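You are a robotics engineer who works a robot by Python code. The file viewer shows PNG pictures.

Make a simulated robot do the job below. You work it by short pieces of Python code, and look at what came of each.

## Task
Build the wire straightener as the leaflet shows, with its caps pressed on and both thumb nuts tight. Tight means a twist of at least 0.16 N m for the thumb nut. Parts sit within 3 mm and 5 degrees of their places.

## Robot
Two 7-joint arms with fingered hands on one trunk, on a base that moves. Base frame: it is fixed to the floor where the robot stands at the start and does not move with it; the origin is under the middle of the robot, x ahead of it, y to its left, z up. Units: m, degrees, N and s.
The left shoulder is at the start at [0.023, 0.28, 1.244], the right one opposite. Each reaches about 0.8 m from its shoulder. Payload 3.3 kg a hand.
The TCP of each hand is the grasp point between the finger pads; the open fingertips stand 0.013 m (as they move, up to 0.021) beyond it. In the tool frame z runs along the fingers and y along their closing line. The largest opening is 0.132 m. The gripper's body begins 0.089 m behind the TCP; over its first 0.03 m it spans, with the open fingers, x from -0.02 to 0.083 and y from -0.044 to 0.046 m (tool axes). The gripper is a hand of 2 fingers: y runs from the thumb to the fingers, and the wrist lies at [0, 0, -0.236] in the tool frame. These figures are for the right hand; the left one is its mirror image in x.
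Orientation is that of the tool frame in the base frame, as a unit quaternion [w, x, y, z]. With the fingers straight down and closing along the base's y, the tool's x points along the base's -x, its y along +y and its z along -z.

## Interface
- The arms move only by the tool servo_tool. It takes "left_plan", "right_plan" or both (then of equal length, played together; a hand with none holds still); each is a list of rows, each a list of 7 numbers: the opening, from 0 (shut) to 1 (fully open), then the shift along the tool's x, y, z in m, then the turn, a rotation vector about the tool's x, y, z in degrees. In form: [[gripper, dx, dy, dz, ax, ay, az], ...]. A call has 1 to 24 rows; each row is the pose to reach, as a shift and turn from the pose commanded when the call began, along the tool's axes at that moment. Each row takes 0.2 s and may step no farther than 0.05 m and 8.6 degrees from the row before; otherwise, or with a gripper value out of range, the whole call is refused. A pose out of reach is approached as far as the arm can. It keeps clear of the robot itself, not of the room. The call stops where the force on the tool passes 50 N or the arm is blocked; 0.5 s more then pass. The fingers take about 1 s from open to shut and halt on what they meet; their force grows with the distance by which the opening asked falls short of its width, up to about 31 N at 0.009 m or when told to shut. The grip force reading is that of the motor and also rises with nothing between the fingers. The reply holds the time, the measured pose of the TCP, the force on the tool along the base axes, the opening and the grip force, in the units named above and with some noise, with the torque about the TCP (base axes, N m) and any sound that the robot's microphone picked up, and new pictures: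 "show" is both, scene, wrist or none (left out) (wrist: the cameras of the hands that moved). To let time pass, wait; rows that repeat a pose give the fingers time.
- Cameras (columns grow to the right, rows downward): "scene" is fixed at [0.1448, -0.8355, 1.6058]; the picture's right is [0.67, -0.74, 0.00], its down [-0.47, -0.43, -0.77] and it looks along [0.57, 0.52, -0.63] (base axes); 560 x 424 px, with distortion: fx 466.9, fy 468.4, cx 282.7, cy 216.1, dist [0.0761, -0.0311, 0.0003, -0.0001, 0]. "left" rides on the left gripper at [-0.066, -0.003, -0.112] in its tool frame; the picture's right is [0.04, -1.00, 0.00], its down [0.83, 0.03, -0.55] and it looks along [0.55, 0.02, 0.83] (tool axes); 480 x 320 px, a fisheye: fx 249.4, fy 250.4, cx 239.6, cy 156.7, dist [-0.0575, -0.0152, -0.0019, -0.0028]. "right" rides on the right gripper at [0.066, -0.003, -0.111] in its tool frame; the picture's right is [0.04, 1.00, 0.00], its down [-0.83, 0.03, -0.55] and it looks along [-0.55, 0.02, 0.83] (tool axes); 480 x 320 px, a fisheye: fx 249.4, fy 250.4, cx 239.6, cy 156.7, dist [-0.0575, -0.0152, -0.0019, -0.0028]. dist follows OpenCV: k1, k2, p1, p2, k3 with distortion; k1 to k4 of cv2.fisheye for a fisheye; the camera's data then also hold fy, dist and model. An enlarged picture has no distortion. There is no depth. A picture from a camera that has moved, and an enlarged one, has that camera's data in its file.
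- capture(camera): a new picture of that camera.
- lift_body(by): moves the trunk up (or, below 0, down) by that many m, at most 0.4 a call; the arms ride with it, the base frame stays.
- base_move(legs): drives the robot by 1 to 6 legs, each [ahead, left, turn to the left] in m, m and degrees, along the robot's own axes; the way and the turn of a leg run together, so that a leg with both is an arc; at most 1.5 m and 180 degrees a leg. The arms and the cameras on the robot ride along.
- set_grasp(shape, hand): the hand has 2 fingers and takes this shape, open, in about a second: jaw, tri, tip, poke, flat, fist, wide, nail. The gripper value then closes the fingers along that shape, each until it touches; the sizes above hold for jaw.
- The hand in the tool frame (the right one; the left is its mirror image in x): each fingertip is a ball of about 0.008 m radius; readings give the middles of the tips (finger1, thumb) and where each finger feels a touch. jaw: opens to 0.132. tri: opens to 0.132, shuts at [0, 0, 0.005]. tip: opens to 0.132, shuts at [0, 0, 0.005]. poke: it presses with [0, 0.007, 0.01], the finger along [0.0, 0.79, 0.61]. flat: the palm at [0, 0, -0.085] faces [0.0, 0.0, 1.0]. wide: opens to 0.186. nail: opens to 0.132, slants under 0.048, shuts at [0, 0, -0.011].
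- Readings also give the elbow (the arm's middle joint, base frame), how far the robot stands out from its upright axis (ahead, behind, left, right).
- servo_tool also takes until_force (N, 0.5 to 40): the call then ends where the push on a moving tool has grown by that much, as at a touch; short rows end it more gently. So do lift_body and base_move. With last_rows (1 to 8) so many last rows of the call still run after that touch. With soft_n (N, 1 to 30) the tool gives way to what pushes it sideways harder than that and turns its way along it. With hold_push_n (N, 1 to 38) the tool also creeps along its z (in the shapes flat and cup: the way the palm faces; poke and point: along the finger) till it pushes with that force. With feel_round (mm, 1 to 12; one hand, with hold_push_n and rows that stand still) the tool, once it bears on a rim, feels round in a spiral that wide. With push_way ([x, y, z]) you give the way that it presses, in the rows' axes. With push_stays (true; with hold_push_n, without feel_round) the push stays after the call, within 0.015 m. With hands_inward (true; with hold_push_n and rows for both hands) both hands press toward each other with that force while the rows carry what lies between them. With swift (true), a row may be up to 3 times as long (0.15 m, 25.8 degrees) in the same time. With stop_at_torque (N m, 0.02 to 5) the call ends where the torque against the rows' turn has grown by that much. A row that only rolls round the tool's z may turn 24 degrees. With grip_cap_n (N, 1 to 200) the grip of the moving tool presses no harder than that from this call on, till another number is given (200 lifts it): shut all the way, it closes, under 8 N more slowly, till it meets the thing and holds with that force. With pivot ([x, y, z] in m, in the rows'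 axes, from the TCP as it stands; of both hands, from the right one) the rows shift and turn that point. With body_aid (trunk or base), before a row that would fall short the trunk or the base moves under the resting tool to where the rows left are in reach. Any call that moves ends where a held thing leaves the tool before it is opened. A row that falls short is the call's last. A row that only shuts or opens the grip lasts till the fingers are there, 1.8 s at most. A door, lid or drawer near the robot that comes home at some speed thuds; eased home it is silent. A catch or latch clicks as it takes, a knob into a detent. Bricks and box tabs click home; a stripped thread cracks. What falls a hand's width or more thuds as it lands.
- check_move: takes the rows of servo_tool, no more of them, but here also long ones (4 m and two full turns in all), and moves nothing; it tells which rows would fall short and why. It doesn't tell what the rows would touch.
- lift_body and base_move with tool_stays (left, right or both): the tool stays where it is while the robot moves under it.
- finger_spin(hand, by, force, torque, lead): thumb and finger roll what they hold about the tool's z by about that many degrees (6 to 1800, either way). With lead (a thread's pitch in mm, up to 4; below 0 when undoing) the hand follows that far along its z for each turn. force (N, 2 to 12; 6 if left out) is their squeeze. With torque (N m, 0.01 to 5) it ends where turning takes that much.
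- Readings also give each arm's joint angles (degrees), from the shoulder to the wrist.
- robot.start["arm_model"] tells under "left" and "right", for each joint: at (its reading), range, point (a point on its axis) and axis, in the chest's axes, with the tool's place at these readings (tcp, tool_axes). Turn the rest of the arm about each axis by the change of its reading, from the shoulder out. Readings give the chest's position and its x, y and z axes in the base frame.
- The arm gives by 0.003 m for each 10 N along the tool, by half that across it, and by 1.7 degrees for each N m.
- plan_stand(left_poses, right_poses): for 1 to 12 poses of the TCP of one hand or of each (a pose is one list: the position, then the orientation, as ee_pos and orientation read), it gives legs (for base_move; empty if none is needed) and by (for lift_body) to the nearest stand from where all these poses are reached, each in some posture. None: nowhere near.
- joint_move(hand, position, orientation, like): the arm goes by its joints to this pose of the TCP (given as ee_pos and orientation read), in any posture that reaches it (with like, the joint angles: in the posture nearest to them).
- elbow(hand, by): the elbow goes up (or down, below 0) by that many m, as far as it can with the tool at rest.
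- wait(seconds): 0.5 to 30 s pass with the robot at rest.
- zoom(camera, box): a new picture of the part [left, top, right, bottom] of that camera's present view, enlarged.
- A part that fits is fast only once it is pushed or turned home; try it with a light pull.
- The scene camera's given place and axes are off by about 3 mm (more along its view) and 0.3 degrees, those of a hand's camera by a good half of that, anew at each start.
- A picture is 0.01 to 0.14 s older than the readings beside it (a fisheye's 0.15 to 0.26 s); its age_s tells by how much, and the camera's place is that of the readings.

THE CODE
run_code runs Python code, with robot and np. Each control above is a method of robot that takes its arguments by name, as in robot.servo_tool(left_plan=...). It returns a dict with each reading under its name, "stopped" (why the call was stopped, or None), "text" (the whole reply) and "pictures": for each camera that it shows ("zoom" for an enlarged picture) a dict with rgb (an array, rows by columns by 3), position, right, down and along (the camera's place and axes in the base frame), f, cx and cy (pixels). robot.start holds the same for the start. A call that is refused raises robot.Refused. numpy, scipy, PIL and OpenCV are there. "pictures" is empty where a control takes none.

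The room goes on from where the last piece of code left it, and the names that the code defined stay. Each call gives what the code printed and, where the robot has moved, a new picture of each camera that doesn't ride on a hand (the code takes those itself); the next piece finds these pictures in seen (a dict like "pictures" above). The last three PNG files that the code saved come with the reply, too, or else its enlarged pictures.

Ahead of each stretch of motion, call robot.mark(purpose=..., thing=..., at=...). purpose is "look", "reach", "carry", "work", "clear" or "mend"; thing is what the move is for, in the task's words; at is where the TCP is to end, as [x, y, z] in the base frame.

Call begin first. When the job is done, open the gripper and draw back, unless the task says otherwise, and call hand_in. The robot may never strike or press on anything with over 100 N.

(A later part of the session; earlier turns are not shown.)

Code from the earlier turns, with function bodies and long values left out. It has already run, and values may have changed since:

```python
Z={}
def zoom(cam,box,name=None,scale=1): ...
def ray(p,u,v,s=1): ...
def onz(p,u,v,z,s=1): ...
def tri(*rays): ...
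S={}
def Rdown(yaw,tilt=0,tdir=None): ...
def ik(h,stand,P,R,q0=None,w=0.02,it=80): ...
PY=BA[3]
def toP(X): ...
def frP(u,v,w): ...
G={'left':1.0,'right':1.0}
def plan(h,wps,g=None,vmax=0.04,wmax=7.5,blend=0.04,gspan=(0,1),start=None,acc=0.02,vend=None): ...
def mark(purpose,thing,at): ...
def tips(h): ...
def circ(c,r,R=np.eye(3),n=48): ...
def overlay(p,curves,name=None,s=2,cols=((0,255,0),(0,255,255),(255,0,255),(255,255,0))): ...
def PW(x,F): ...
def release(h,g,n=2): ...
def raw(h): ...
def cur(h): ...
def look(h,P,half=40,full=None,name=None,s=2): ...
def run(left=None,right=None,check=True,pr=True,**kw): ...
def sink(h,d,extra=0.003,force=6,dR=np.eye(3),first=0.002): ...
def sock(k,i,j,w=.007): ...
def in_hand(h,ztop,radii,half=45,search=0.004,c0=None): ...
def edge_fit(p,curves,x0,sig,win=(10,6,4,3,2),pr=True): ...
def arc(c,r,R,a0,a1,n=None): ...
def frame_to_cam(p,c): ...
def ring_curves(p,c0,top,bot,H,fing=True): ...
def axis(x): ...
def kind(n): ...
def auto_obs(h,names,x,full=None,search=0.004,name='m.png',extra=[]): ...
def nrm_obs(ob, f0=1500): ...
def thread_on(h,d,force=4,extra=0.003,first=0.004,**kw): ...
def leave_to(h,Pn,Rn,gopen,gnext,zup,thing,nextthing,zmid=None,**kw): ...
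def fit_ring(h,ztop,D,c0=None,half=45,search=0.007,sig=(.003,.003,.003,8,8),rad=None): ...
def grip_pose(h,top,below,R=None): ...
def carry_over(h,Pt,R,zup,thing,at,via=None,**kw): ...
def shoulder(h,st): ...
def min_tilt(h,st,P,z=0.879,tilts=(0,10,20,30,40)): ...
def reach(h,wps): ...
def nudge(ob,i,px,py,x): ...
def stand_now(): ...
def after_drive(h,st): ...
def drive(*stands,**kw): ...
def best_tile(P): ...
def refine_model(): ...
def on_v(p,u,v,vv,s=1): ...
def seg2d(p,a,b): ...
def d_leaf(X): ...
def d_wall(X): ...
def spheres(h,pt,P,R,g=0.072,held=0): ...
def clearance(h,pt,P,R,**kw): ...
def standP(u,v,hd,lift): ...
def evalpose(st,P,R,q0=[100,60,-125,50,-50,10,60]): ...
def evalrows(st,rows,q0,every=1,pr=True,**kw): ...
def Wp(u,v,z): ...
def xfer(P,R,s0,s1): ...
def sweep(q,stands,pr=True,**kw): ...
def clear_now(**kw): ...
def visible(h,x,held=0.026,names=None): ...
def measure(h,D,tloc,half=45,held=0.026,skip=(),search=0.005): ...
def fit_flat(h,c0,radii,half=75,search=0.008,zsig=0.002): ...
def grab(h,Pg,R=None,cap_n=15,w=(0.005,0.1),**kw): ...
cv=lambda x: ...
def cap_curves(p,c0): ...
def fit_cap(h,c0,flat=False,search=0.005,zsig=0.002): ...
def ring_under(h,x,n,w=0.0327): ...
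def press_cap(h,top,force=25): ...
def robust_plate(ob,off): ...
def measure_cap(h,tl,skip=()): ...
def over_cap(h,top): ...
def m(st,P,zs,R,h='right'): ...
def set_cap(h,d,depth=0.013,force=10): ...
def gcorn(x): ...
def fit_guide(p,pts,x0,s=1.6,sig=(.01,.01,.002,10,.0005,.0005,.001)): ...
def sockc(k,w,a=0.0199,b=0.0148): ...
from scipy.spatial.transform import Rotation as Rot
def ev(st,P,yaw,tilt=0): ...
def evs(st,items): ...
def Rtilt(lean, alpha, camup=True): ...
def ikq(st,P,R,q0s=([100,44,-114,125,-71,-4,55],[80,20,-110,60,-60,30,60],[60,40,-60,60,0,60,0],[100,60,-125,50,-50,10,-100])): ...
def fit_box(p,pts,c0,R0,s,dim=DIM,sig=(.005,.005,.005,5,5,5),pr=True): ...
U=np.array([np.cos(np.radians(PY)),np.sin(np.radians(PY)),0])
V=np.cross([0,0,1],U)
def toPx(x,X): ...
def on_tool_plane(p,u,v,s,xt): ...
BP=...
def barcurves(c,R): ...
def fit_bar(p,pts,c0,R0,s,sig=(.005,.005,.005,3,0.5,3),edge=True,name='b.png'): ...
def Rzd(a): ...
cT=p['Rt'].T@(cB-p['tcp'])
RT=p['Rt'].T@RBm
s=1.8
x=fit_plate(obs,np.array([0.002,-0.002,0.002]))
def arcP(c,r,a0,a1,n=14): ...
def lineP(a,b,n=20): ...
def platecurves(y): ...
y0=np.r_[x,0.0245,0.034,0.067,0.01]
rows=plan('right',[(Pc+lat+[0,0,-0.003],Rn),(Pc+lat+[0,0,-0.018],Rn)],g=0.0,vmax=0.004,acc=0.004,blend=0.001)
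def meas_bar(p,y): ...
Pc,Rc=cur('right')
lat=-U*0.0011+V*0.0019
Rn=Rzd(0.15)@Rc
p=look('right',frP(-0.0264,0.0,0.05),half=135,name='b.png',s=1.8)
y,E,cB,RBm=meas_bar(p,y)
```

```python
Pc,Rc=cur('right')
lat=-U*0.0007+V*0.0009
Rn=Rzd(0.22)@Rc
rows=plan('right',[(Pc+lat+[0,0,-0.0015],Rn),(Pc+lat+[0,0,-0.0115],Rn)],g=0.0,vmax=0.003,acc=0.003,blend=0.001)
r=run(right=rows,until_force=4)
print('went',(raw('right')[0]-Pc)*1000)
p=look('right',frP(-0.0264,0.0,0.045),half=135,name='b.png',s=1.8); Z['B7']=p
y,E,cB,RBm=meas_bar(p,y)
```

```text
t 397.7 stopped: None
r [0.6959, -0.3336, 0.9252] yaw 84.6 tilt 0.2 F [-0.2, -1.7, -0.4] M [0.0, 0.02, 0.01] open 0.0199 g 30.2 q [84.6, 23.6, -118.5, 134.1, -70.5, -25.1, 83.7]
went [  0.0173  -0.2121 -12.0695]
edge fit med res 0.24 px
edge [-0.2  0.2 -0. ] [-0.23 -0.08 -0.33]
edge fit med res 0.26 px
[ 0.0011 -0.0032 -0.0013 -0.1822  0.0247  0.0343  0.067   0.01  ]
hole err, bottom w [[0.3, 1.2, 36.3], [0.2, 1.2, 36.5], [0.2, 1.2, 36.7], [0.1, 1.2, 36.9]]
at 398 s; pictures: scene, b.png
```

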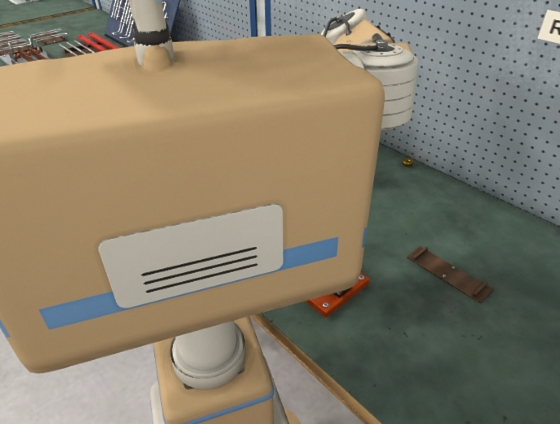

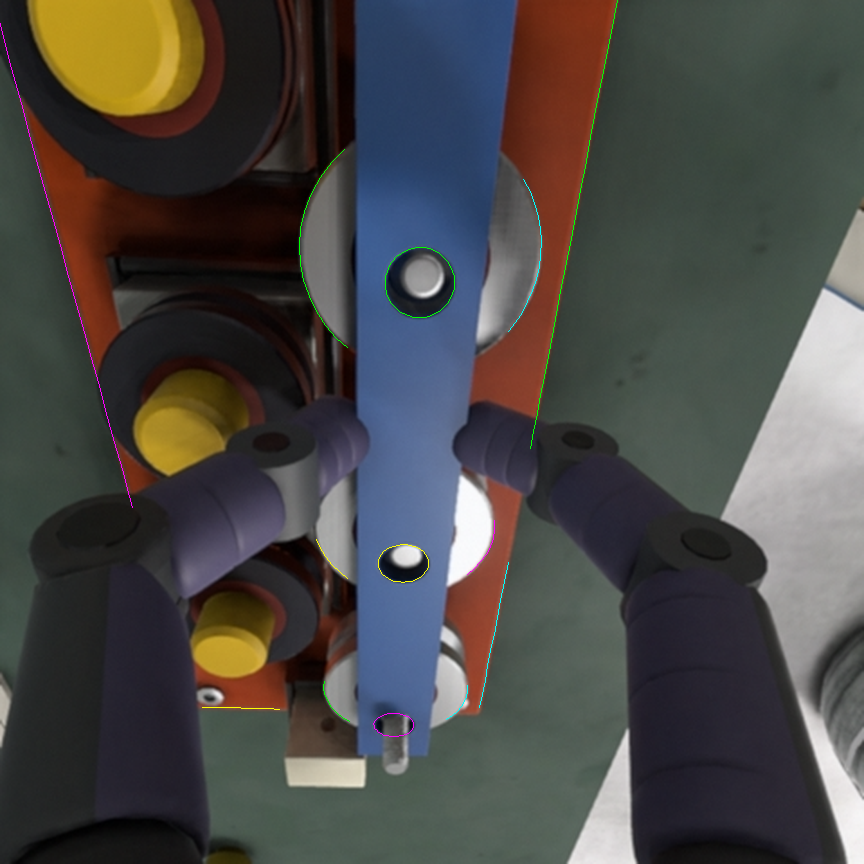

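```python
Pc,Rc=cur('right')
r=run(right=plan('right',[(Pc-V*0.0004+[0,0,-0.0018],Rc)],g=0.0),until_force=3)
mark('clear','bar',Pc+[0.02,0,0.04])
r=run(right=release('right',0.235,2))
assert r['right_opening']>0.027 and r['right_grasp_force']<2
p=look('right',frP(-0.0264,0.0,0.045),half=135,name='b.png',s=1.8); Z['B8']=p
cB,RBm=fit_bar(p,None,cB-[0,0,0.002],RBm,s,name=None)
y=edge_fit(p,platecurves,y,np.array([.002,.002,.002,.3,.0001,.0002,.0001,.001]),win=(10,6,4,3,2,2))
overlay(p,platecurves(y)+barcurves(cB,RBm)[:3],'b.png',s=s)
print(np.round(np.array([(toPx(y[:4],cB+RBm@BP[k])-[-0.0264,BP[k][1],0.010]) for k in('h1','h2','h3','h4')])*1000,1).tolist())
from PIL import Image
Image.fromarray(Z['N2']['rgb']).save('a.png')
```

```text
t 398.1 stopped: None
r [0.6964, -0.3326, 0.9237] yaw 84.6 tilt 0.2 F [0.0, -0.3, 0.5] M [0.0, 0.02, 0.02] open 0.0199 g 30.4 q [84.3, 23.6, -118.5, 133.9, -70.5, -25.4, 83.5]
t 399.5 stopped: None
r [0.6959, -0.3325, 0.9255] yaw 84.6 tilt 0.2 F [-1.5, -0.3, 0.8] M [0.01, -0.02, 0.03] open 0.0296 g 0.0 q [84.2, 23.6, -118.6, 133.7, -70.4, -25.5, 83.4]
edge fit med res 0.24 px
edge [ 0.8 -0.1  1.9] [ 0.08  0.   -0.  ]
edge fit med res 0.25 px
[[0.5, 1.2, 34.3], [0.4, 1.2, 34.4], [0.4, 1.2, 34.4], [0.3, 1.2, 34.5]]
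at 400 s; pictures: scene, b.png, a.png
```

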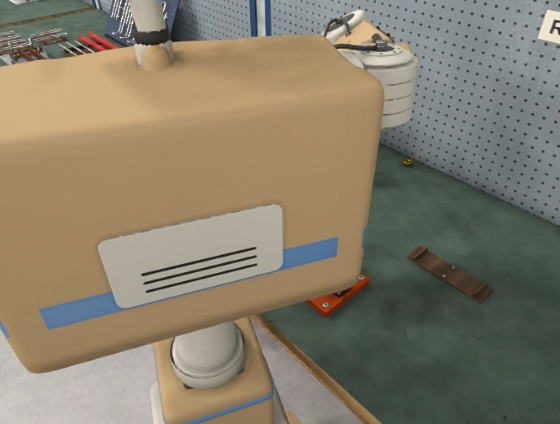

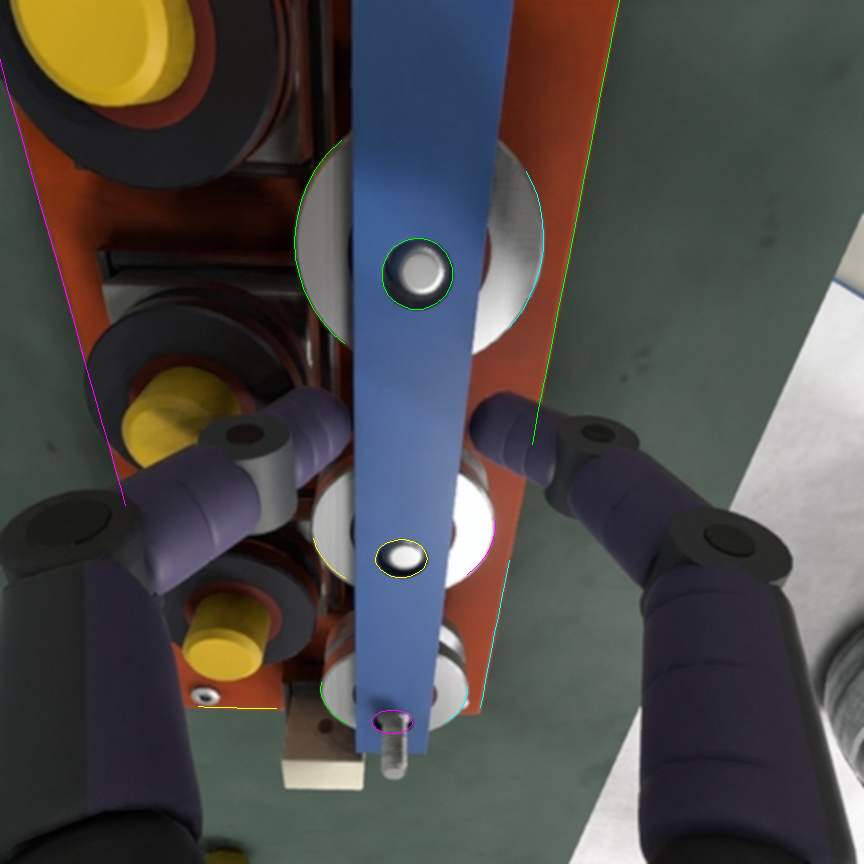

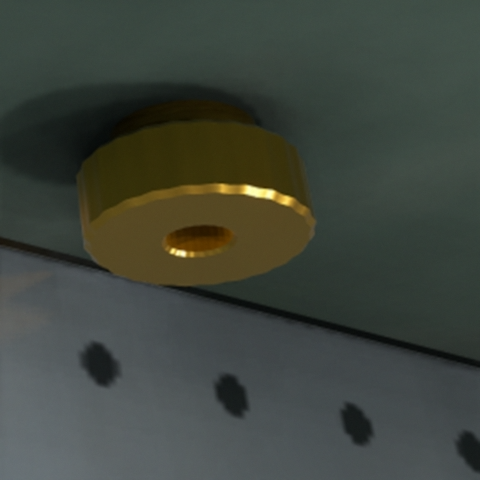

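```python
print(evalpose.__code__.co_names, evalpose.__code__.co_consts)
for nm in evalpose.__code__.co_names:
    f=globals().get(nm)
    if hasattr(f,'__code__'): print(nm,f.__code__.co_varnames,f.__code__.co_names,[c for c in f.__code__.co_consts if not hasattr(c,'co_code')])
n2=S['nut2'];print(toP(n2))
for a in [(-0.297,-0.05,65),(-0.297,0.0,63),(-0.297,0.0,70),(-0.297,0.03,75),(-0.297,0.0,80),(-0.297,0.05,85)]:
  for lift in(0.098,0.05):
    for tilt in(0,4,8):
        e=evalpose(standP(*a,lift),np.array([n2[0],n2[1],0.877]),Rtilt(PY+180,tilt,False),q0=[80,50,-110,50,-65,10,80])
        print(a,lift,tilt,np.round(e[0]).astype(int),round(e[1][0],1),round(e[2],3),round(e[3],3),e[4])
```

```text
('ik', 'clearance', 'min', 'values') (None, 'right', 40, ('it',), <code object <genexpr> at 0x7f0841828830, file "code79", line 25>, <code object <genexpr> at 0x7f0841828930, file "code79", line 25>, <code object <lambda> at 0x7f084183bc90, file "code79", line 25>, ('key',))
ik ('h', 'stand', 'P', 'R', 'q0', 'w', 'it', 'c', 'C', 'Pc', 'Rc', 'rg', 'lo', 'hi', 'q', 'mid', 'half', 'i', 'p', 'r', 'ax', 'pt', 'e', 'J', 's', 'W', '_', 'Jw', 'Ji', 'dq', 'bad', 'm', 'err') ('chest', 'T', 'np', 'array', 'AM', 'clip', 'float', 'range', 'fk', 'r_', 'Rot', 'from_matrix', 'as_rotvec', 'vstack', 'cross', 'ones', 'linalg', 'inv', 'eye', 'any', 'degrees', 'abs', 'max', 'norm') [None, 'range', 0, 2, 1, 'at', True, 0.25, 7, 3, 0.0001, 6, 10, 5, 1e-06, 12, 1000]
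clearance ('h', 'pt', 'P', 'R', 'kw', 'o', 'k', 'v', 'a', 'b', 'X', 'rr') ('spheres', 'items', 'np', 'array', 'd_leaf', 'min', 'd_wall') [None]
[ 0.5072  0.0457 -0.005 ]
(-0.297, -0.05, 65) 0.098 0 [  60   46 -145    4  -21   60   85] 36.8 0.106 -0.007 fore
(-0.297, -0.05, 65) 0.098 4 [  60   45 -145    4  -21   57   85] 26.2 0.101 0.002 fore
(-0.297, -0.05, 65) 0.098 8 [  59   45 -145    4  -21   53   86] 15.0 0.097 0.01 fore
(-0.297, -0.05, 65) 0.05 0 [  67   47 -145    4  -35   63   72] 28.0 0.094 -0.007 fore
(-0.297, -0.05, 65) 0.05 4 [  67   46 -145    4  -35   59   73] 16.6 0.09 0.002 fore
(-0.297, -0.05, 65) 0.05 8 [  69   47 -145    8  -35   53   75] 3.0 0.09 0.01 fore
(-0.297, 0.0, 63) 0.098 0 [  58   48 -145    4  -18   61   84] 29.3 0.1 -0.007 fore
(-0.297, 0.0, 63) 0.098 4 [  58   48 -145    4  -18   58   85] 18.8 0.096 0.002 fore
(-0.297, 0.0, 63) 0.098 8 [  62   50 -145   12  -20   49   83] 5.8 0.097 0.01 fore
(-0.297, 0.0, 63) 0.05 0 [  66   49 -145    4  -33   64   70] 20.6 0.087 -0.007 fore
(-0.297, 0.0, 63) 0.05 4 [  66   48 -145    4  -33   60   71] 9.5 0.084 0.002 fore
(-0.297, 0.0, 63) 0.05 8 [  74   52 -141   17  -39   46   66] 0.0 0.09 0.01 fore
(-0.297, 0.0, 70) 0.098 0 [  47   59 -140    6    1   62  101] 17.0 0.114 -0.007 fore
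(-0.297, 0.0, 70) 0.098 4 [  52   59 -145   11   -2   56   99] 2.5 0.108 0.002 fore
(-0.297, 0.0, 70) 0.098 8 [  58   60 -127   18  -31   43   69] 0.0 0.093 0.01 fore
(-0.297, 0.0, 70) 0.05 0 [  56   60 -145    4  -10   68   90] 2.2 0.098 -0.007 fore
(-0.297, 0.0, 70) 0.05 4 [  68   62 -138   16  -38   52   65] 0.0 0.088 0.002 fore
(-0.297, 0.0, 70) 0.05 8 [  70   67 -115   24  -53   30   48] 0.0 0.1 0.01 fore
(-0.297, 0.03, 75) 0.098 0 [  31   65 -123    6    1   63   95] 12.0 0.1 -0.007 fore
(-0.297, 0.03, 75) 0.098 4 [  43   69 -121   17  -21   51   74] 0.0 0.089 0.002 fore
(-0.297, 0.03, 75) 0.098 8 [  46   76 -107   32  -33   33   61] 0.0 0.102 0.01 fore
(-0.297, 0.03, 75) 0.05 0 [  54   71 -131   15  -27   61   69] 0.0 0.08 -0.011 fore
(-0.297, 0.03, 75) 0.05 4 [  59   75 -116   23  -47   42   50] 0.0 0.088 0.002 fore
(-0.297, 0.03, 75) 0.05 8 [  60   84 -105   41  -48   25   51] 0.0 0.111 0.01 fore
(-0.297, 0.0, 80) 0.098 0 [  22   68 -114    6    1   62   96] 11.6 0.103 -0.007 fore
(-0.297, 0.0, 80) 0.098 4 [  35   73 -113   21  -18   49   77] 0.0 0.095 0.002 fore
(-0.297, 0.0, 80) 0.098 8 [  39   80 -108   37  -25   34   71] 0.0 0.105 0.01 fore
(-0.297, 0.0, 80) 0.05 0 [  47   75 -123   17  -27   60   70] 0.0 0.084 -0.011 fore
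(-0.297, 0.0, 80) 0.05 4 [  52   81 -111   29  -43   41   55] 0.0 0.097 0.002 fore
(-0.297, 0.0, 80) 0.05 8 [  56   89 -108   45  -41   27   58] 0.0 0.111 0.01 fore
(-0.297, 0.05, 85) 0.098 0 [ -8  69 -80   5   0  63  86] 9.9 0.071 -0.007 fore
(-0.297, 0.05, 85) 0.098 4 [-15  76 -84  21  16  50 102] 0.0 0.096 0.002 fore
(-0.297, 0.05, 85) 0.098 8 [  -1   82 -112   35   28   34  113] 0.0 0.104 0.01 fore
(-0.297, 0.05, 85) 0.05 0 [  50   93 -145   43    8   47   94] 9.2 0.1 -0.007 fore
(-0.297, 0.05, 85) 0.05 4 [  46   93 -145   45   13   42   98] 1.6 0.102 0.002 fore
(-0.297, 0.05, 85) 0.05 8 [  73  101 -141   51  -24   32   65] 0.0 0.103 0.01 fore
at 400 s; pictures: none, as the robot has not moved
```

```python
st=stand_now()
K=standP(-0.297,0.0,72,st[3])
Rn2=Rtilt(PY+180,13,False)
print(np.round(Rn2,3))
Pn=np.array([n2[0],n2[1],0.878])
for P_ in(Pn,Pn+[0,0,0.03],Wp(0.44,0.02,0.93)):
    e=evalpose(K,P_,Rn2,q0=[80,50,-110,50,-65,10,80]);print(np.round(e[0]).astype(int),round(e[1][0],1),round(e[2],3),round(e[3],3),e[4])
Pk=Wp(0.43,0.015,0.935)
Pq,Rq=xfer(Pk,Rn2,K,st);print(Pq,toP(Pq))
Pc,Rc=cur('right')
wps=[(Pc+[0,0,0.028],Rc),(Pc+[0.07,0.005,0.042],Rdown(75)),(Wp(0.25,-0.08,0.965),Rdown(25)),(Pq,Rq)]
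q=r['right_joint angles']
for P_,R_ in wps:
    e=evalpose(st,P_,R_,q0=q);q=e[0];print(np.round(P_,3),np.round(q),round(e[1][0],1),round(e[2],3),round(e[3],3))
print(sweep(q,[st,K]))
```

```text
[[-0.97   0.094  0.224]
 [ 0.091  0.996 -0.021]
 [-0.225  0.    -0.974]]
[  55   74 -103   39  -41   17   57] 0.0 0.109 0.021 fore
[  62   79 -103   45  -47   13   54] 0.0 0.127 0.021 fore
[  69   97 -103   81  -50   -4   64] 0.0 0.121 0.088 wrist
[ 1.1115 -0.6159  0.935 ] [ 0.4169 -0.245   0.0541]
[ 0.696 -0.333  0.952] [  92.   23. -119.  138.  -69.  -21.   87.] 0.0 0.22 0.324
[ 0.766 -0.328  0.966] [  95.   40. -118.  134.  -69.  -14.   76.] 0.0 0.185 0.268
[ 0.961 -0.436  0.965] [  92.   84. -109.  113.  -73.   -7.   64.] 0.0 0.176 0.234
[ 1.111 -0.616  0.935] [  75.  100. -108.   85.  -52.   -6.   64.] 0.0 0.359 0.104
base uv [-0.299 -0.118] hd 61 tcp [ 0.417 -0.245  0.054] leaf 0.359 wrist wall 0.104
base uv [-0.298 -0.104] hd 62 tcp [ 0.421 -0.213  0.054] leaf 0.329 wrist wall 0.101
base uv [-0.296 -0.089] hd 64 tcp [ 0.425 -0.18   0.054] leaf 0.299 wrist wall 0.099
base uv [-0.296 -0.074] hd 65 tcp [ 0.428 -0.148  0.054] leaf 0.269 wrist wall 0.098
base uv [-0.295 -0.059] hd 66 tcp [ 0.43  -0.115  0.054] leaf 0.240 wrist wall 0.097
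base uv [-0.295 -0.044] hd 68 tcp [ 0.431 -0.083  0.054] leaf 0.210 wrist wall 0.097
base uv [-0.295 -0.03 ] hd 69 tcp [ 0.431 -0.05   0.054] leaf 0.180 wrist wall 0.097
base uv [-0.296 -0.015] hd 71 tcp [ 0.431 -0.018  0.054] leaf 0.151 wrist wall 0.097
base uv [-0.297 -0.   ] hd 72 tcp [0.43  0.015 0.054] leaf 0.122 wrist wall 0.098
[np.float64(0.12214600961946463), np.float64(0.09658728118532099)]
at 400 s; pictures: none, as the robot has not moved
```

```python
mark('reach','thumb nut',Pn)
rows=plan('right',wps,g=1.0,gspan=(0.3,1.0),blend=0.025,vmax=0.045);print(len(rows))
r=run(right=rows)
r_=robot.set_grasp(shape='tip',hand='right');G['right']=1.0
print(r_['right_shape'],r_['right_opening'],r_['right_fingertips'],r_['stopped'])
drive(K)
print(stand_now())
p=look('right',np.array([n2[0],n2[1],0.872]),half=60,name='a.png',s=1.6); Z['N2a']=p
```

```text
17
t 403.6 stopped: None
r [1.1115, -0.6155, 0.9326] yaw -16.3 tilt 12.8 F [0.3, -0.2, 0.3] M [0.02, -0.02, -0.03] open 0.131 g 0.0 q [92.5, 102.5, -117.9, 85.8, -57.7, -9.9, 60.5]
tip 0.1311 [[-0.0003, 0.0744, 0.0053], [-0.0004, -0.073, 0.0056]] None
t 406.6 stopped: None
l [0.2327, 0.1156, 1.0521] yaw 159.6 tilt 0.2 F [0.9, -0.2, 0.0] M [-0.03, -0.03, -0.01] open 0.0469 g 0.1 q [114.5, 46.4, -118.7, 119.5, -72.8, 9.1, -22.2]
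r [1.1497, -0.3579, 0.9334] yaw -5.0 tilt 12.9 F [-0.3, -0.2, -0.2] M [0.02, 0.0, -0.01] open 0.1311 g 0.0 q [92.5, 102.5, -117.9, 85.6, -57.7, -9.8, 60.3]
base [0.4281, -0.3015, 72.1] [-0.617, 0.144]
(0.4281, -0.3015, 72.1, 0.09199999999999997)
at 407 s; pictures: scene, a.png
```

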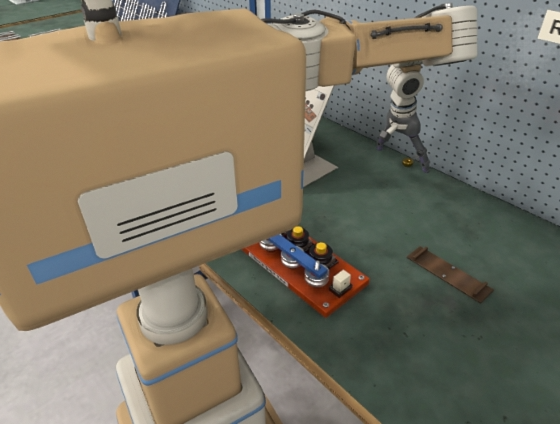

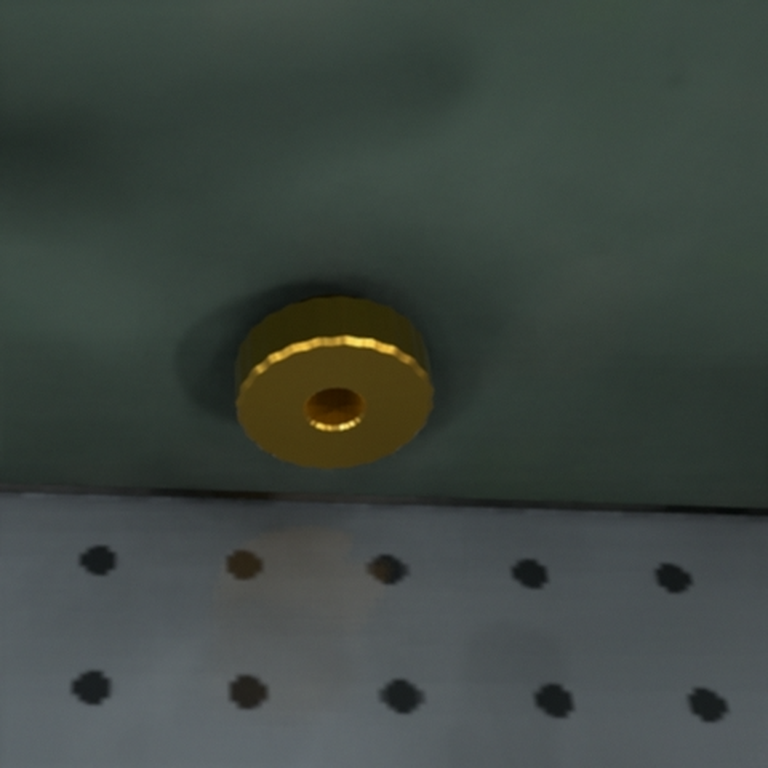

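```python
for zz in(0.875,0.878):
    c=onz(p,334,403,zz,1.6);print(c,toP(c),'dia',np.linalg.norm(onz(p,235,400,zz,1.6)-onz(p,434,404,zz,1.6)),'wall',toP(onz(p,334,494,zz-0.015,1.6)))
z=zoom('scene',[392,150,424,174],'b.png')
```

```text
[ 1.2302 -0.3396  0.875 ] [ 0.5093  0.0412 -0.0059] dia 0.03059017221514082 wall [ 0.5503  0.0471 -0.0209]
[ 1.2269 -0.3399  0.878 ] [ 0.5059  0.0406 -0.0029] dia 0.029986686052896217 wall [ 0.5466  0.0464 -0.0179]
at 407 s; pictures: b.png
```

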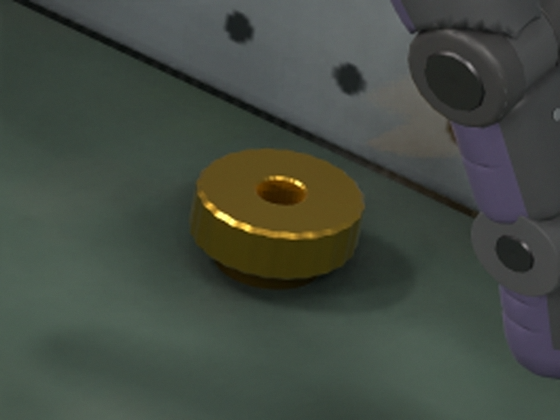

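```python
nt=np.array([1.2285,-0.3397,0.8765])
Pg=nt-[0,0,0.003]-Rn2[:,2]*0.005
Ph=Pg-Rn2[:,2]*0.022
Pc,Rc=cur('right')
rows=plan('right',[(Ph-Rn2[:,2]*0.015-U*0.004,Rn2),(Ph,Rn2)],g=0.34,gspan=(0,0.6),vmax=0.02,acc=0.01,blend=0.015);print(len(rows))
r=run(right=rows)
p=look('right',nt,half=70,name='a.png',s=1.6); Z['N2b']=p
```

```text
7
t 409.0 stopped: None
r [1.2194, -0.3371, 0.9013] yaw -5.6 tilt 13.1 F [0.2, 0.3, -0.1] M [-0.02, 0.01, 0.0] open 0.0451 g 0.0 q [81.1, 82.5, -127.6, 55.8, -41.6, 11.5, 62.3]
at 409 s; pictures: scene, a.png
```

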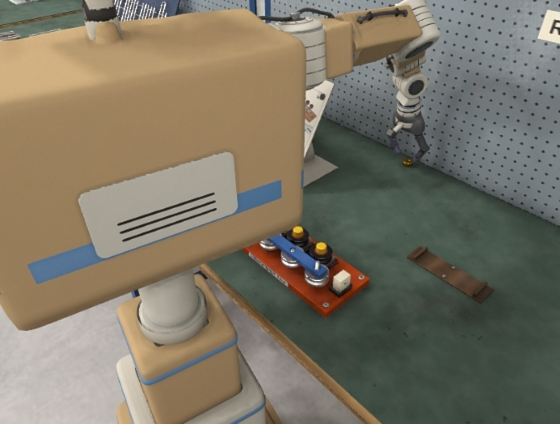

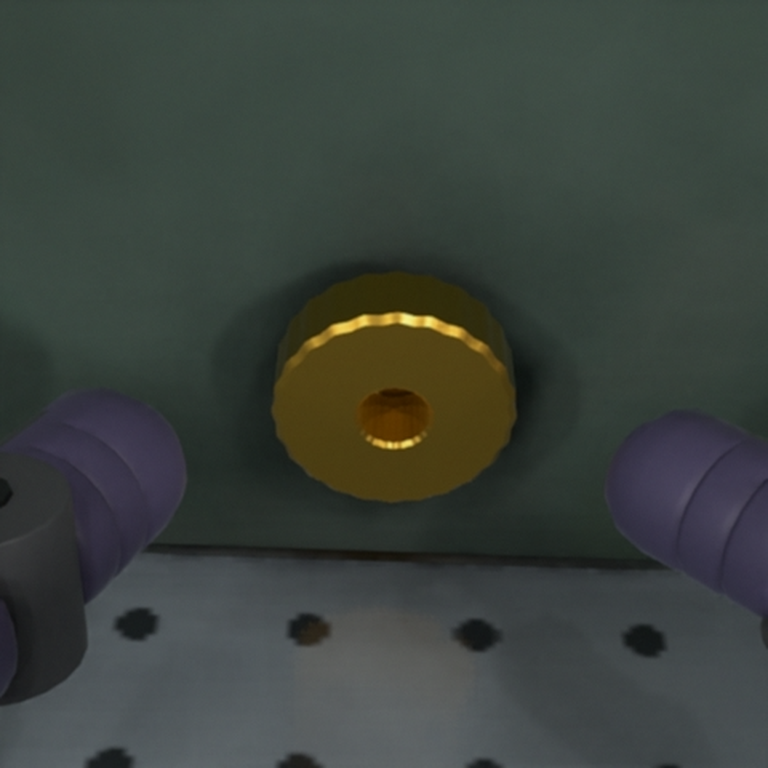

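```python
print(tri(ray(p,395,416,1.6),ray(Z['N2a'],334,407,1.6)))
print(tri(ray(p,395,416,1.6),ray(z,282,190,1)))
for zz in(0.874,0.876,0.878):
    c=onz(p,395,416,zz,1.6);print(c,'dia',np.linalg.norm(onz(p,272,410,zz-0.001,1.6)-onz(p,518,414,zz-0.001,1.6)),'hole',np.linalg.norm(onz(p,358,415,zz,1.6)-onz(p,433,417,zz,1.6)),'len',np.linalg.norm(onz(p,395,320,zz,1.6)-onz(p,395,503,zz,1.6)))
c=onz(p,395,416,0.876,1.6)
overlay(p,[circ(c,0.0145),circ(c-[0,0,0.001],0.015),circ(c-[0,0,0.010],0.015),circ(c,0.0045)],'a.png',s=1.6)
z2=zoom('scene',[380,130,440,178],'b.png')
```

```text
(array([ 1.2352, -0.3389,  0.8711]), [0.47, 0.47])
(array([ 1.2332, -0.3384,  0.873 ]), [0.03, 0.03])
[ 1.2324 -0.3383  0.874 ] dia 0.03112517154778354 hole 0.009442930896703427 len 0.0298346466158068
[ 1.2307 -0.3383  0.876 ] dia 0.030609239882084093 hole 0.009285096491101087 len 0.02933597371790324
[ 1.229  -0.3382  0.878 ] dia 0.030093308216384593 hole 0.0091272620854988 len 0.028837300819999908
at 409 s; pictures: a.png, b.png
```

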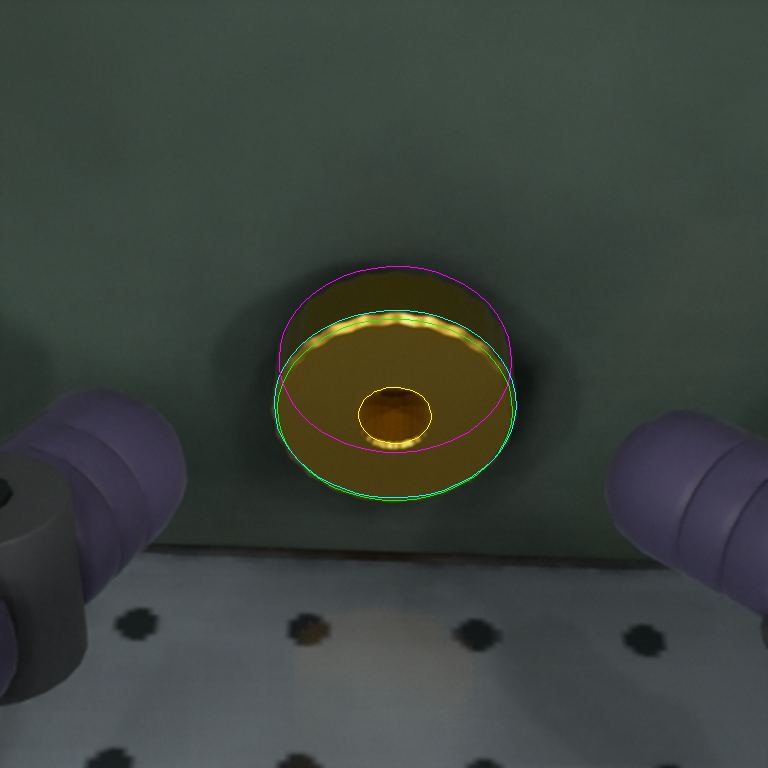

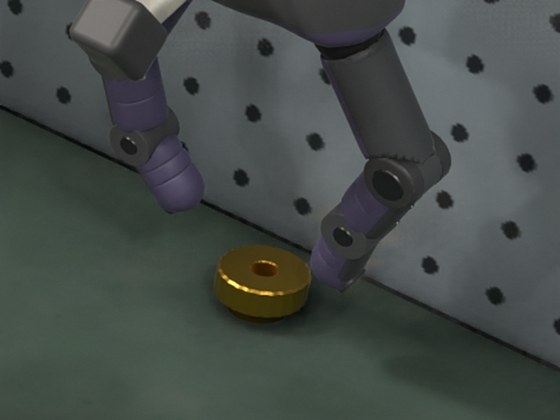

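```python
def nutc(y,rk): 
    c=y[:3]
    return [circ(c-[0,0,0.001],rk),circ(c,0.0046)]
cs_=onz(z,282,190,0.874,1);print(cs_)
def sil(pp,y,rk,hd=0.0095):
    # far half of top rim, near half of the lower rim
    c=y[:3];d=c-pp['position'];a0=np.degrees(np.arctan2(d[1],d[0]))
    return [arcP(c-[0,0,0.0006],rk-0.0002,a0-85,a0+85,40),arcP(c-[0,0,hd],rk,a0+110,a0+250,30),circ(c,0.0046)]
ys=edge_fit(z,lambda y:sil(z,np.r_[y[:2],0.874],y[2],y[3]),np.r_[cs_[:2],0.015,0.009],np.array([.002,.002,.002,.002]),win=(8,5,3,2));print(ys)
overlay(z,sil(z,np.r_[ys[:2],0.874],ys[2],ys[3]),'b.png',s=1)
yh=edge_fit(p,lambda y:sil(p,y,ys[2],ys[3]),c,np.array([.004,.004,.004]),win=(8,5,3,2));print(yh)
overlay(p,sil(p,yh,ys[2],ys[3]),'a.png',s=1.6)
```

```text
[ 1.2316 -0.3391  0.874 ]
edge fit med res 0.40 px
[ 1.2314 -0.3389  0.0151  0.0091]
edge fit med res 0.27 px
[ 1.2312 -0.3385  0.8759]
at 409 s; pictures: b.png, a.png
```

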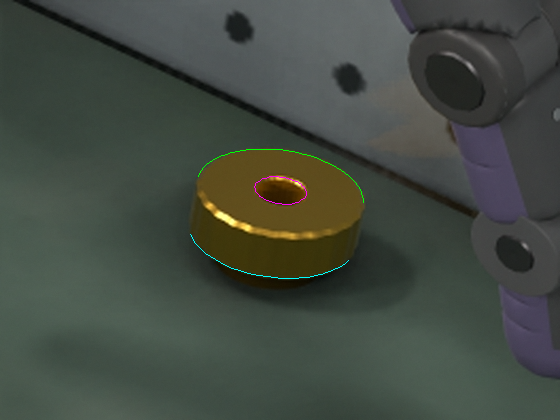

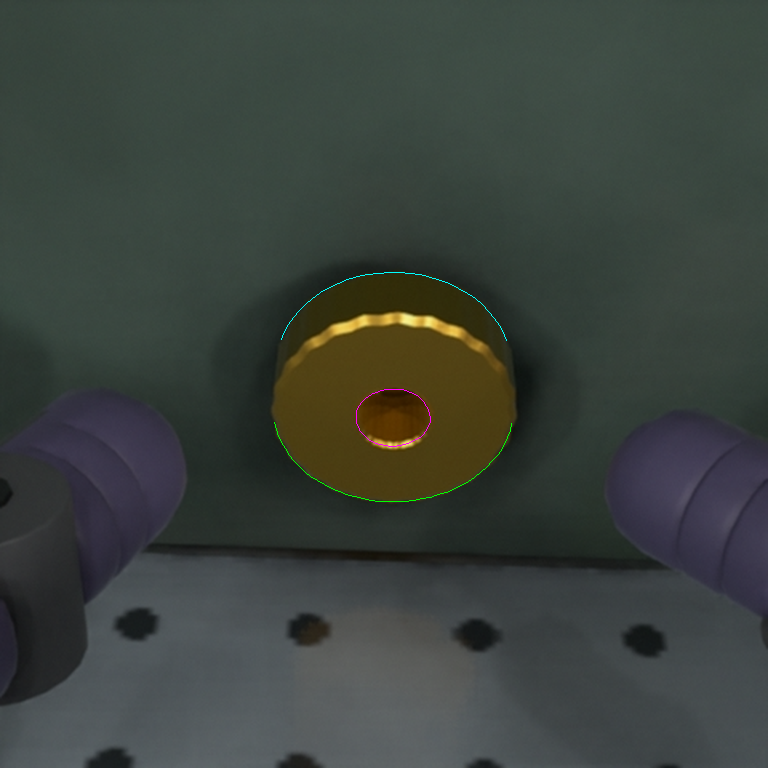

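```python
NR,NH=0.0151,0.0091
def fit_nut(pp,c0,name='a.png',s=1.6,sig=(.004,.004,.004),win=(10,6,4,3,2)):
    yh=edge_fit(pp,lambda y:sil(pp,y,NR,NH),np.array(c0,float),np.array(sig),win=win)
    overlay(pp,sil(pp,yh,NR,NH),name,s=s);print('nut top',yh,'in tool mm',np.round(pp['Rt'].T@(yh-pp['tcp'])*1000,1));return yh
nt=yh.copy()
Pg=nt-[0,0,0.003]-Rn2[:,2]*0.005
mark('reach','thumb nut',Pg)
rows=plan('right',[(Pg-Rn2[:,2]*0.012,Rn2),(Pg,Rn2)],g=0.32,vmax=0.008,acc=0.006,blend=0.004)
r=run(right=rows,until_force=3)
p=look('right',nt,half=75,name='a.png',s=1.6); Z['N2c']=p
nt=fit_nut(p,nt)
print('ball mid rel nut top',(np.mean(tips('right'),axis=0)-nt)*1000, r['right_fingertips'])
```

```text
t 410.5 stopped: None
r [1.2287, -0.3358, 0.8794] yaw -5.4 tilt 13.0 F [0.1, -0.2, 0.6] M [-0.01, 0.0, -0.03] open 0.0439 g 0.1 q [71.1, 76.5, -128.5, 47.4, -33.3, 18.7, 67.5]
edge fit med res 0.34 px
nut top [ 1.2312 -0.3386  0.8743] in tool mm [-0.7 -0.9  4.2]
ball mid rel nut top [-0.0235  0.9698 -1.1133] [[-0.0002, 0.0299, 0.0053], [-0.0004, -0.0297, 0.0053]]
at 410 s; pictures: scene, a.png
```

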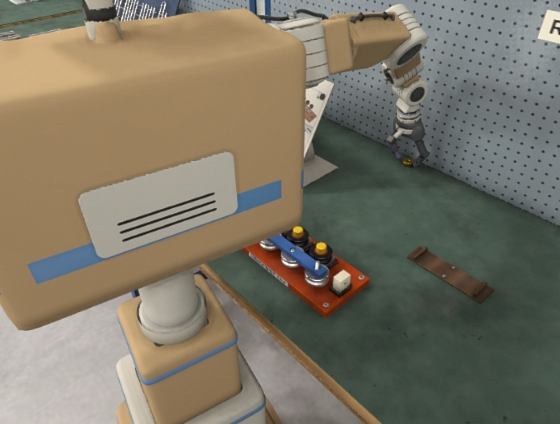

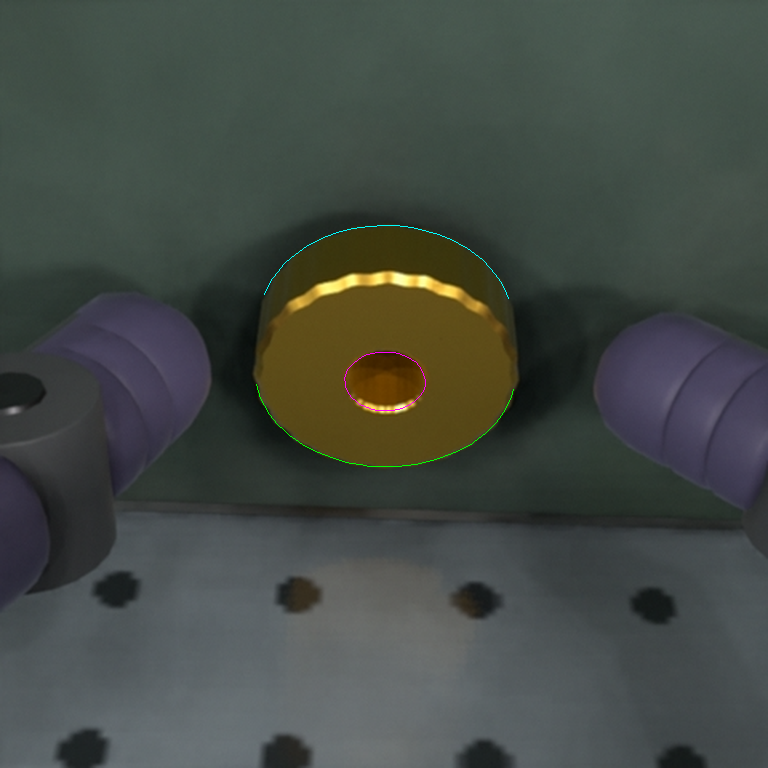

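```python
Pc,Rc=cur('right')
r=run(right=plan('right',[(Pc-V*0.001+[0,0,-0.0025],Rc)]),until_force=2)
r=run(right=release('right',0.0,2),grip_cap_n=12)
print(r['right_fingertips'])
p=look('right',nt,half=75,name='a.png',s=1.6); Z['N2d']=p
nt=fit_nut(p,nt)
print('ball mid rel nut top',(np.mean(tips('right'),axis=0)-nt)*1000)
```

```text
t 411.1 stopped: None
r [1.2288, -0.3375, 0.876] yaw -5.6 tilt 13.0 F [0.0, -0.8, -0.9] M [0.01, -0.01, 0.0] open 0.0439 g 0.0 q [70.0, 76.2, -128.3, 47.0, -32.5, 18.9, 68.1]
t 412.8 stopped: None
r [1.2287, -0.3374, 0.8759] yaw -5.6 tilt 13.1 F [-0.5, 1.0, 0.2] M [0.0, 0.02, 0.0] open 0.0266 g 5.4 q [70.1, 76.2, -128.3, 47.1, -32.4, 18.9, 68.1]
[[-0.0001, 0.0195, 0.0051], [-0.0001, -0.0207, 0.0038]]
edge fit med res 0.32 px
nut top [ 1.2312 -0.3371  0.8767] in tool mm [-2.1  1.1 -0.4]
ball mid rel nut top [-0.9773 -1.6242 -5.1374]
at 413 s; pictures: scene, a.png
```

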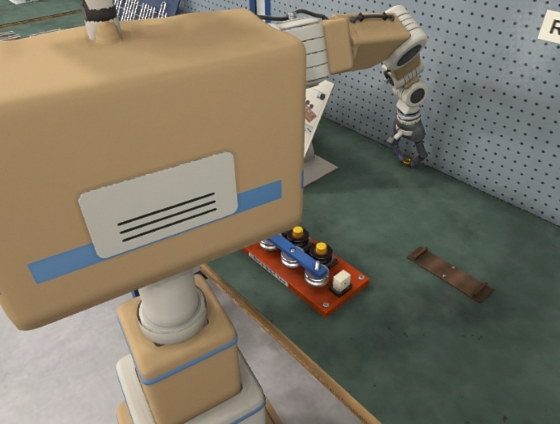

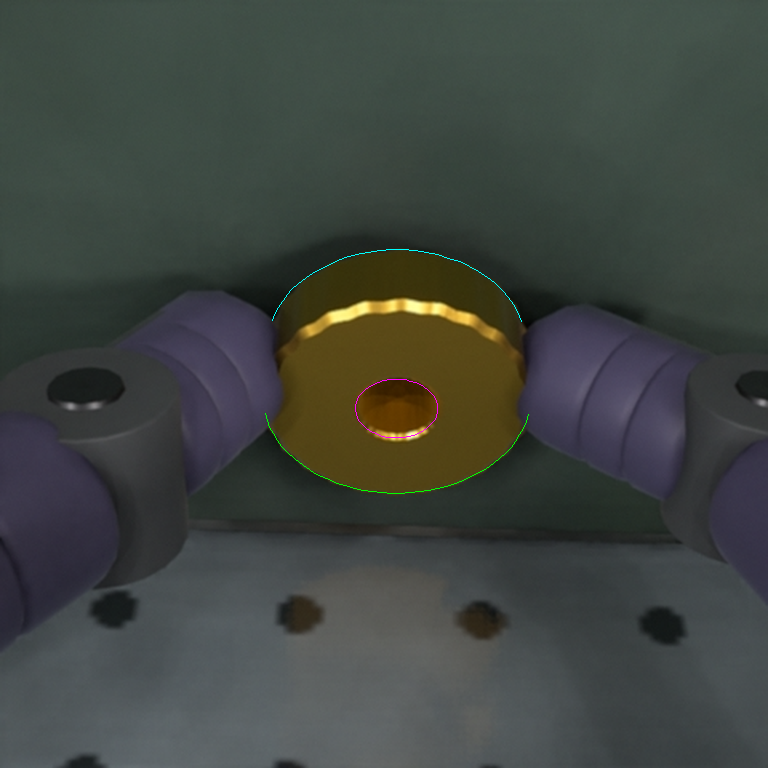

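```python
cN=p['Rt'].T@(nt-p['tcp']); aN=p['Rt'].T@np.array([0,0,1.]); print(cN,aN)
st=stand_now();A2=standP(-0.305,0.03,-3,st[3])
Pc,Rc=cur('right')
Pq=Wp(0.10,0.07,0.99);Rq=Rzd(85)@Rc
wps=[(Pc-Rc[:,2]*0.025,Rc),(Wp(0.42,0.02,0.95),Rzd(10)@Rc),(Wp(0.2,0.02,0.99),Rzd(60)@Rc),(Pq,Rq)]
q=r['right_joint angles']
for P_,R_ in wps:
    e=evalpose(st,P_,R_,q0=q);q=e[0];print(np.round(P_,3),np.round(q),round(e[1][0],1),round(e[2],3),round(e[3],3))
print(sweep(q,[st,A2]))
Pa,Ra=xfer(Pq,Rq,st,A2);print(toP(Pa))
P4=frP(-0.0264,-0.1076,0.085)
for yw in(0,45,85,130,175):
    R_=Rzd(yw+5.6)@Rc
    e=evalpose(A2,P4,R_,q0=q);print(yw,np.round(e[0]),round(e[1][0],1))
```

```text
[-0.0021  0.0011 -0.0004] [-0.2257 -0.0022 -0.9742]
[ 1.224 -0.337  0.9  ] [  65.   82. -107.   52.  -45.   11.   58.] 0.0 0.125 0.026
[ 1.139 -0.352  0.95 ] [ 64. 104. -96.  93. -51.  -6.  57.] 0.0 0.125 0.103
[ 0.92  -0.332  0.99 ] [  4. 124. -78. 142.  -1. -21.  24.] 10.6 0.126 0.25
[ 0.825 -0.273  0.99 ] [-29. 122. -41. 142.  -1. -20.  16.] 45.6 0.113 0.23
base uv [-0.293  0.004] hd 72 tcp [0.134 0.083 0.082] leaf 0.079 fing wall 0.230
base uv [-0.296  0.006] hd 63 tcp [0.138 0.014 0.082] leaf 0.152 fing wall 0.242
base uv [-0.299  0.009] hd 53 tcp [ 0.131 -0.054  0.082] leaf 0.220 fing wall 0.268
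base uv [-0.301  0.012] hd 44 tcp [ 0.112 -0.12   0.082] leaf 0.280 fing wall 0.307
base uv [-0.303  0.015] hd 35 tcp [ 0.083 -0.183  0.082] leaf 0.340 fing wall 0.358
base uv [-0.305  0.019] hd 25 tcp [ 0.045 -0.239  0.082] leaf 0.399 fing wall 0.421
base uv [-0.305  0.022] hd 16 tcp [-0.003 -0.289  0.082] leaf 0.456 fing wall 0.493
base uv [-0.306  0.026] hd 6 tcp [-0.058 -0.33   0.082] leaf 0.511 fing wall 0.566
base uv [-0.305  0.03 ] hd -3 tcp [-0.119 -0.362  0.082] leaf 0.561 fing wall 0.637
[np.float64(0.07946396827199444), np.float64(0.2303439872573826)]
[-0.1402 -0.3327  0.1091]
0 [-64. 145.  41. 142. -39. -22.  85.] 67.0
45 [-64. 145.  37. 139. -30. -19.  36.] 51.4
85 [-64. 145.  37. 135. -29.  -9.  -5.] 45.9
130 [-64. 145.  40. 130. -34.   3. -48.] 54.3
175 [-64. 145.  45. 129. -42.   8. -90.] 70.7
at 413 s; pictures: none, as the robot has not moved
```

```python
st=stand_now();Pc,Rc=cur('right')
P1=frP(-0.0264,0.1076,0.08);P4=frP(-0.0264,-0.1076,0.08)
n1=S['nut1']
ql=[116,46,-118,120,-73,10,-22];qr=[90,40,-115,120,-70,0,40]
def ikk(h,st,P,R,q0):
    o=ik(h,st,np.array(P,float),R,q0=q0);return np.round(o[0]).astype(int).tolist(),np.round(o[1],1)
print(ik('left',A2,P1,Rdown(84.6),q0=ql))
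Pq=Wp(0.27,-0.09,0.965)
print('K',ikk('right',st,Pq,Rzd(30)@Rc,qr))
for a in[(-0.305,0.03,-3),(-0.305,0.0,3),(-0.302,-0.03,9)]:
    s2=standP(*a,st[3]);print(a)
    print('  stay',ikk('right',s2,Pq,Rzd(30)@Rc,qr))
    for yw in(85,0,-60):print('  p4',yw,ikk('right',s2,P4,Rzd(yw+5.6)@Rc,qr),ikk('right',s2,P4-[0,0,0.02],Rdown(yw),qr))
    for yw in(84.6,40,0,-50):print('  left',yw,ikk('left',s2,[n1[0],n1[1],0.878],Rdown(yw),ql),ikk('left',s2,P1,Rdown(yw),ql))
```

```text
(array([  94.9424,   -1.5987, -112.2666,  107.3258,  -67.404 ,   -2.5598,   15.2019]), (np.float64(1.1443916996305594e-13), np.float64(2.3600383418622746e-14)), array([[ 0.4555, -0.0612,  1.3351],
       [ 0.4589,  0.0047,  1.335 ],
       [ 0.5458, -0.0022,  1.3413],
       [ 0.7471, -0.0446,  1.3451],
       [ 0.7061, -0.2246,  1.2679],
       [ 0.7031, -0.2235,  1.1972],
       [ 0.7031, -0.2234,  1.1422]]))
K ([66, 137, -115, 130, -33, -17, 29], array([0., 0.]))
(-0.305, 0.03, -3)
  stay ([87, -4, -119, 29, -58, 20, 16], array([0., 0.]))
  p4 85 ([87, 32, -107, 127, -63, -15, 3], array([0., 0.])) ([92, 14, -116, 120, -67, -11, 15], array([0., 0.]))
  p4 0 ([97, 7, -121, 133, -70, -26, 120], array([0., 0.])) ([92, 14, -115, 120, -67, -12, 100], array([0., 0.]))
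  p4 -60 ([92, 3, -112, 117, -82, -10, 170], array([7.8, 2.3])) ([90, 15, -113, 119, -70, -12, 159], array([0., 0.]))
  left 84.6 ([78, 38, -107, 85, -65, -8, -46], array([0., 0.])) ([95, -2, -112, 107, -67, -3, 15], array([0., 0.]))
  left 40 ([79, 38, -108, 85, -64, -7, -90], array([0., 0.])) ([95, -2, -112, 107, -67, -3, -29], array([0., 0.]))
  left 0 ([81, 37, -113, 86, -61, -6, -128], array([0., 0.])) ([95, -2, -112, 107, -67, -3, -69], array([0., 0.]))
  left -50 ([91, 32, -133, 88, -48, 1, -170], array([0., 0.])) ([96, -2, -113, 108, -66, -2, -119], array([0., 0.]))
(-0.305, 0.0, 3)
  stay ([87, 7, -104, 44, -64, 3, 18], array([0., 0.]))
  p4 85 ([87, 31, -108, 131, -63, -19, 13], array([0., 0.])) ([92, 13, -116, 122, -67, -13, 24], array([0., 0.]))
  p4 0 ([98, 2, -122, 134, -71, -26, 132], array([0., 0.])) ([91, 13, -116, 122, -68, -13, 109], array([0., 0.]))
  p4 -60 ([90, 4, -110, 114, -82, -7, 170], array([18.1,  5.3])) ([89, 14, -113, 122, -71, -13, 169], array([0., 0.]))
  left 84.6 ([79, 31, -107, 73, -65, -3, -56], array([0., 0.])) ([95, -1, -112, 105, -67, -2, 7], array([0., 0.]))
  left 40 ([80, 30, -109, 73, -63, -2, -99], array([0., 0.])) ([95, -1, -112, 105, -67, -2, -38], array([0., 0.]))
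  left 0 ([83, 29, -116, 74, -59, 1, -136], array([0., 0.])) ([95, -1, -112, 105, -67, -2, -78], array([0., 0.]))
  left -50 ([95, 21, -145, 80, -37, 12, -170], array([0.9, 0.3])) ([96, -2, -114, 105, -65, -1, -127], array([0., 0.]))
(-0.302, -0.03, 9)
  stay ([87, 15, -104, 58, -64, -2, 29], array([0., 0.]))
  p4 85 ([88, 28, -110, 135, -64, -23, 24], array([0., 0.])) ([92, 12, -116, 124, -67, -14, 34], array([0., 0.]))
  p4 0 ([98, -3, -122, 135, -72, -24, 144], array([0., 0.])) ([91, 12, -116, 124, -68, -14, 119], array([0., 0.]))
  p4 -60 ([89, 5, -109, 111, -82, -5, 170], array([28.4,  8.4])) ([79, 18, -101, 121, -82, -16, 170], array([7.5, 2.2]))
  left 84.6 ([79, 22, -108, 58, -65, 2, -67], array([0., 0.])) ([95, -1, -112, 103, -67, -1, -2], array([0., 0.]))
  left 40 ([80, 22, -112, 59, -63, 4, -109], array([0., 0.])) ([95, -1, -112, 103, -67, -1, -46], array([0., 0.]))
  left 0 ([84, 21, -121, 61, -57, 9, -144], array([0., 0.])) ([95, -1, -113, 103, -67, -1, -86], array([0., 0.]))
  left -50 ([94, 15, -145, 74, -38, 14, -170], array([12.7,  4.3])) ([97, -2, -115, 103, -65, 0, -135], array([0., 0.]))
at 413 s; pictures: none, as the robot has not moved
```

```python
A3=standP(-0.305,0.0,3,st[3])
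Pq=Wp(0.275,-0.07,0.965);Rq=Rzd(35)@Rc
print(ikk('right',st,Pq,Rq,qr),ikk('right',A3,Pq,Rq,qr))
wps=[(Pc-Rc[:,2]*0.025,Rc),(Wp(0.44,0.015,0.945),Rzd(8)@Rc),(Pq,Rq)]
mark('carry','thumb nut',frP(-0.0264,-0.1076,0.075))
rows=plan('right',wps,g=0.0,blend=0.02,vmax=0.035,acc=0.012);print(len(rows))
r=run(right=rows)
assert r['right_opening']>0.02
drive(A3,tool_stays='right')
print(stand_now(),cur('right')[0])
p=look('right',cur('right')[0],half=75,name='a.png',s=1.6)
nt=fit_nut(p,p['tcp']+p['Rt']@cN)
```

```text
([70, 135, -113, 129, -39, -17, 27], array([0., 0.])) ([87, 1, -109, 34, -62, 11, 12], array([0., 0.]))
11
t 416.1 stopped: None
r [0.9887, -0.43, 0.9653] yaw 29.9 tilt 13.5 F [-0.8, 0.0, -0.2] M [-0.01, 0.0, -0.02] open 0.0252 g 12.1 q [80.3, 137.9, -113.6, 127.8, -48.6, -17.8, 24.3]
t 426.2 stopped: None
l [0.7281, 0.0348, 1.0521] yaw 91.8 tilt 0.3 F [-0.3, 1.0, 1.1] M [0.01, 0.01, 0.01] open 0.0469 g 0.0 q [113.9, 46.6, -118.9, 120.0, -72.4, 8.2, -21.9]
r [0.9929, -0.4159, 0.9646] yaw 31.0 tilt 13.3 F [0.9, 0.8, 0.1] M [-0.01, 0.0, 0.04] open 0.0252 g 12.5 q [85.7, -0.9, -112.4, 31.0, -60.2, 14.2, 12.1]
base [0.4114, -0.2998, 4.1] [-0.622, 0.139]
(0.4114, -0.2998, 4.1, 0.09699999999999998) [ 0.9929 -0.4159  0.9646]
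edge fit med res 0.50 px
nut top [ 0.9956 -0.4125  0.9635] in tool mm [-3.7  1.5  2. ]
at 426 s; pictures: scene, a.png
```

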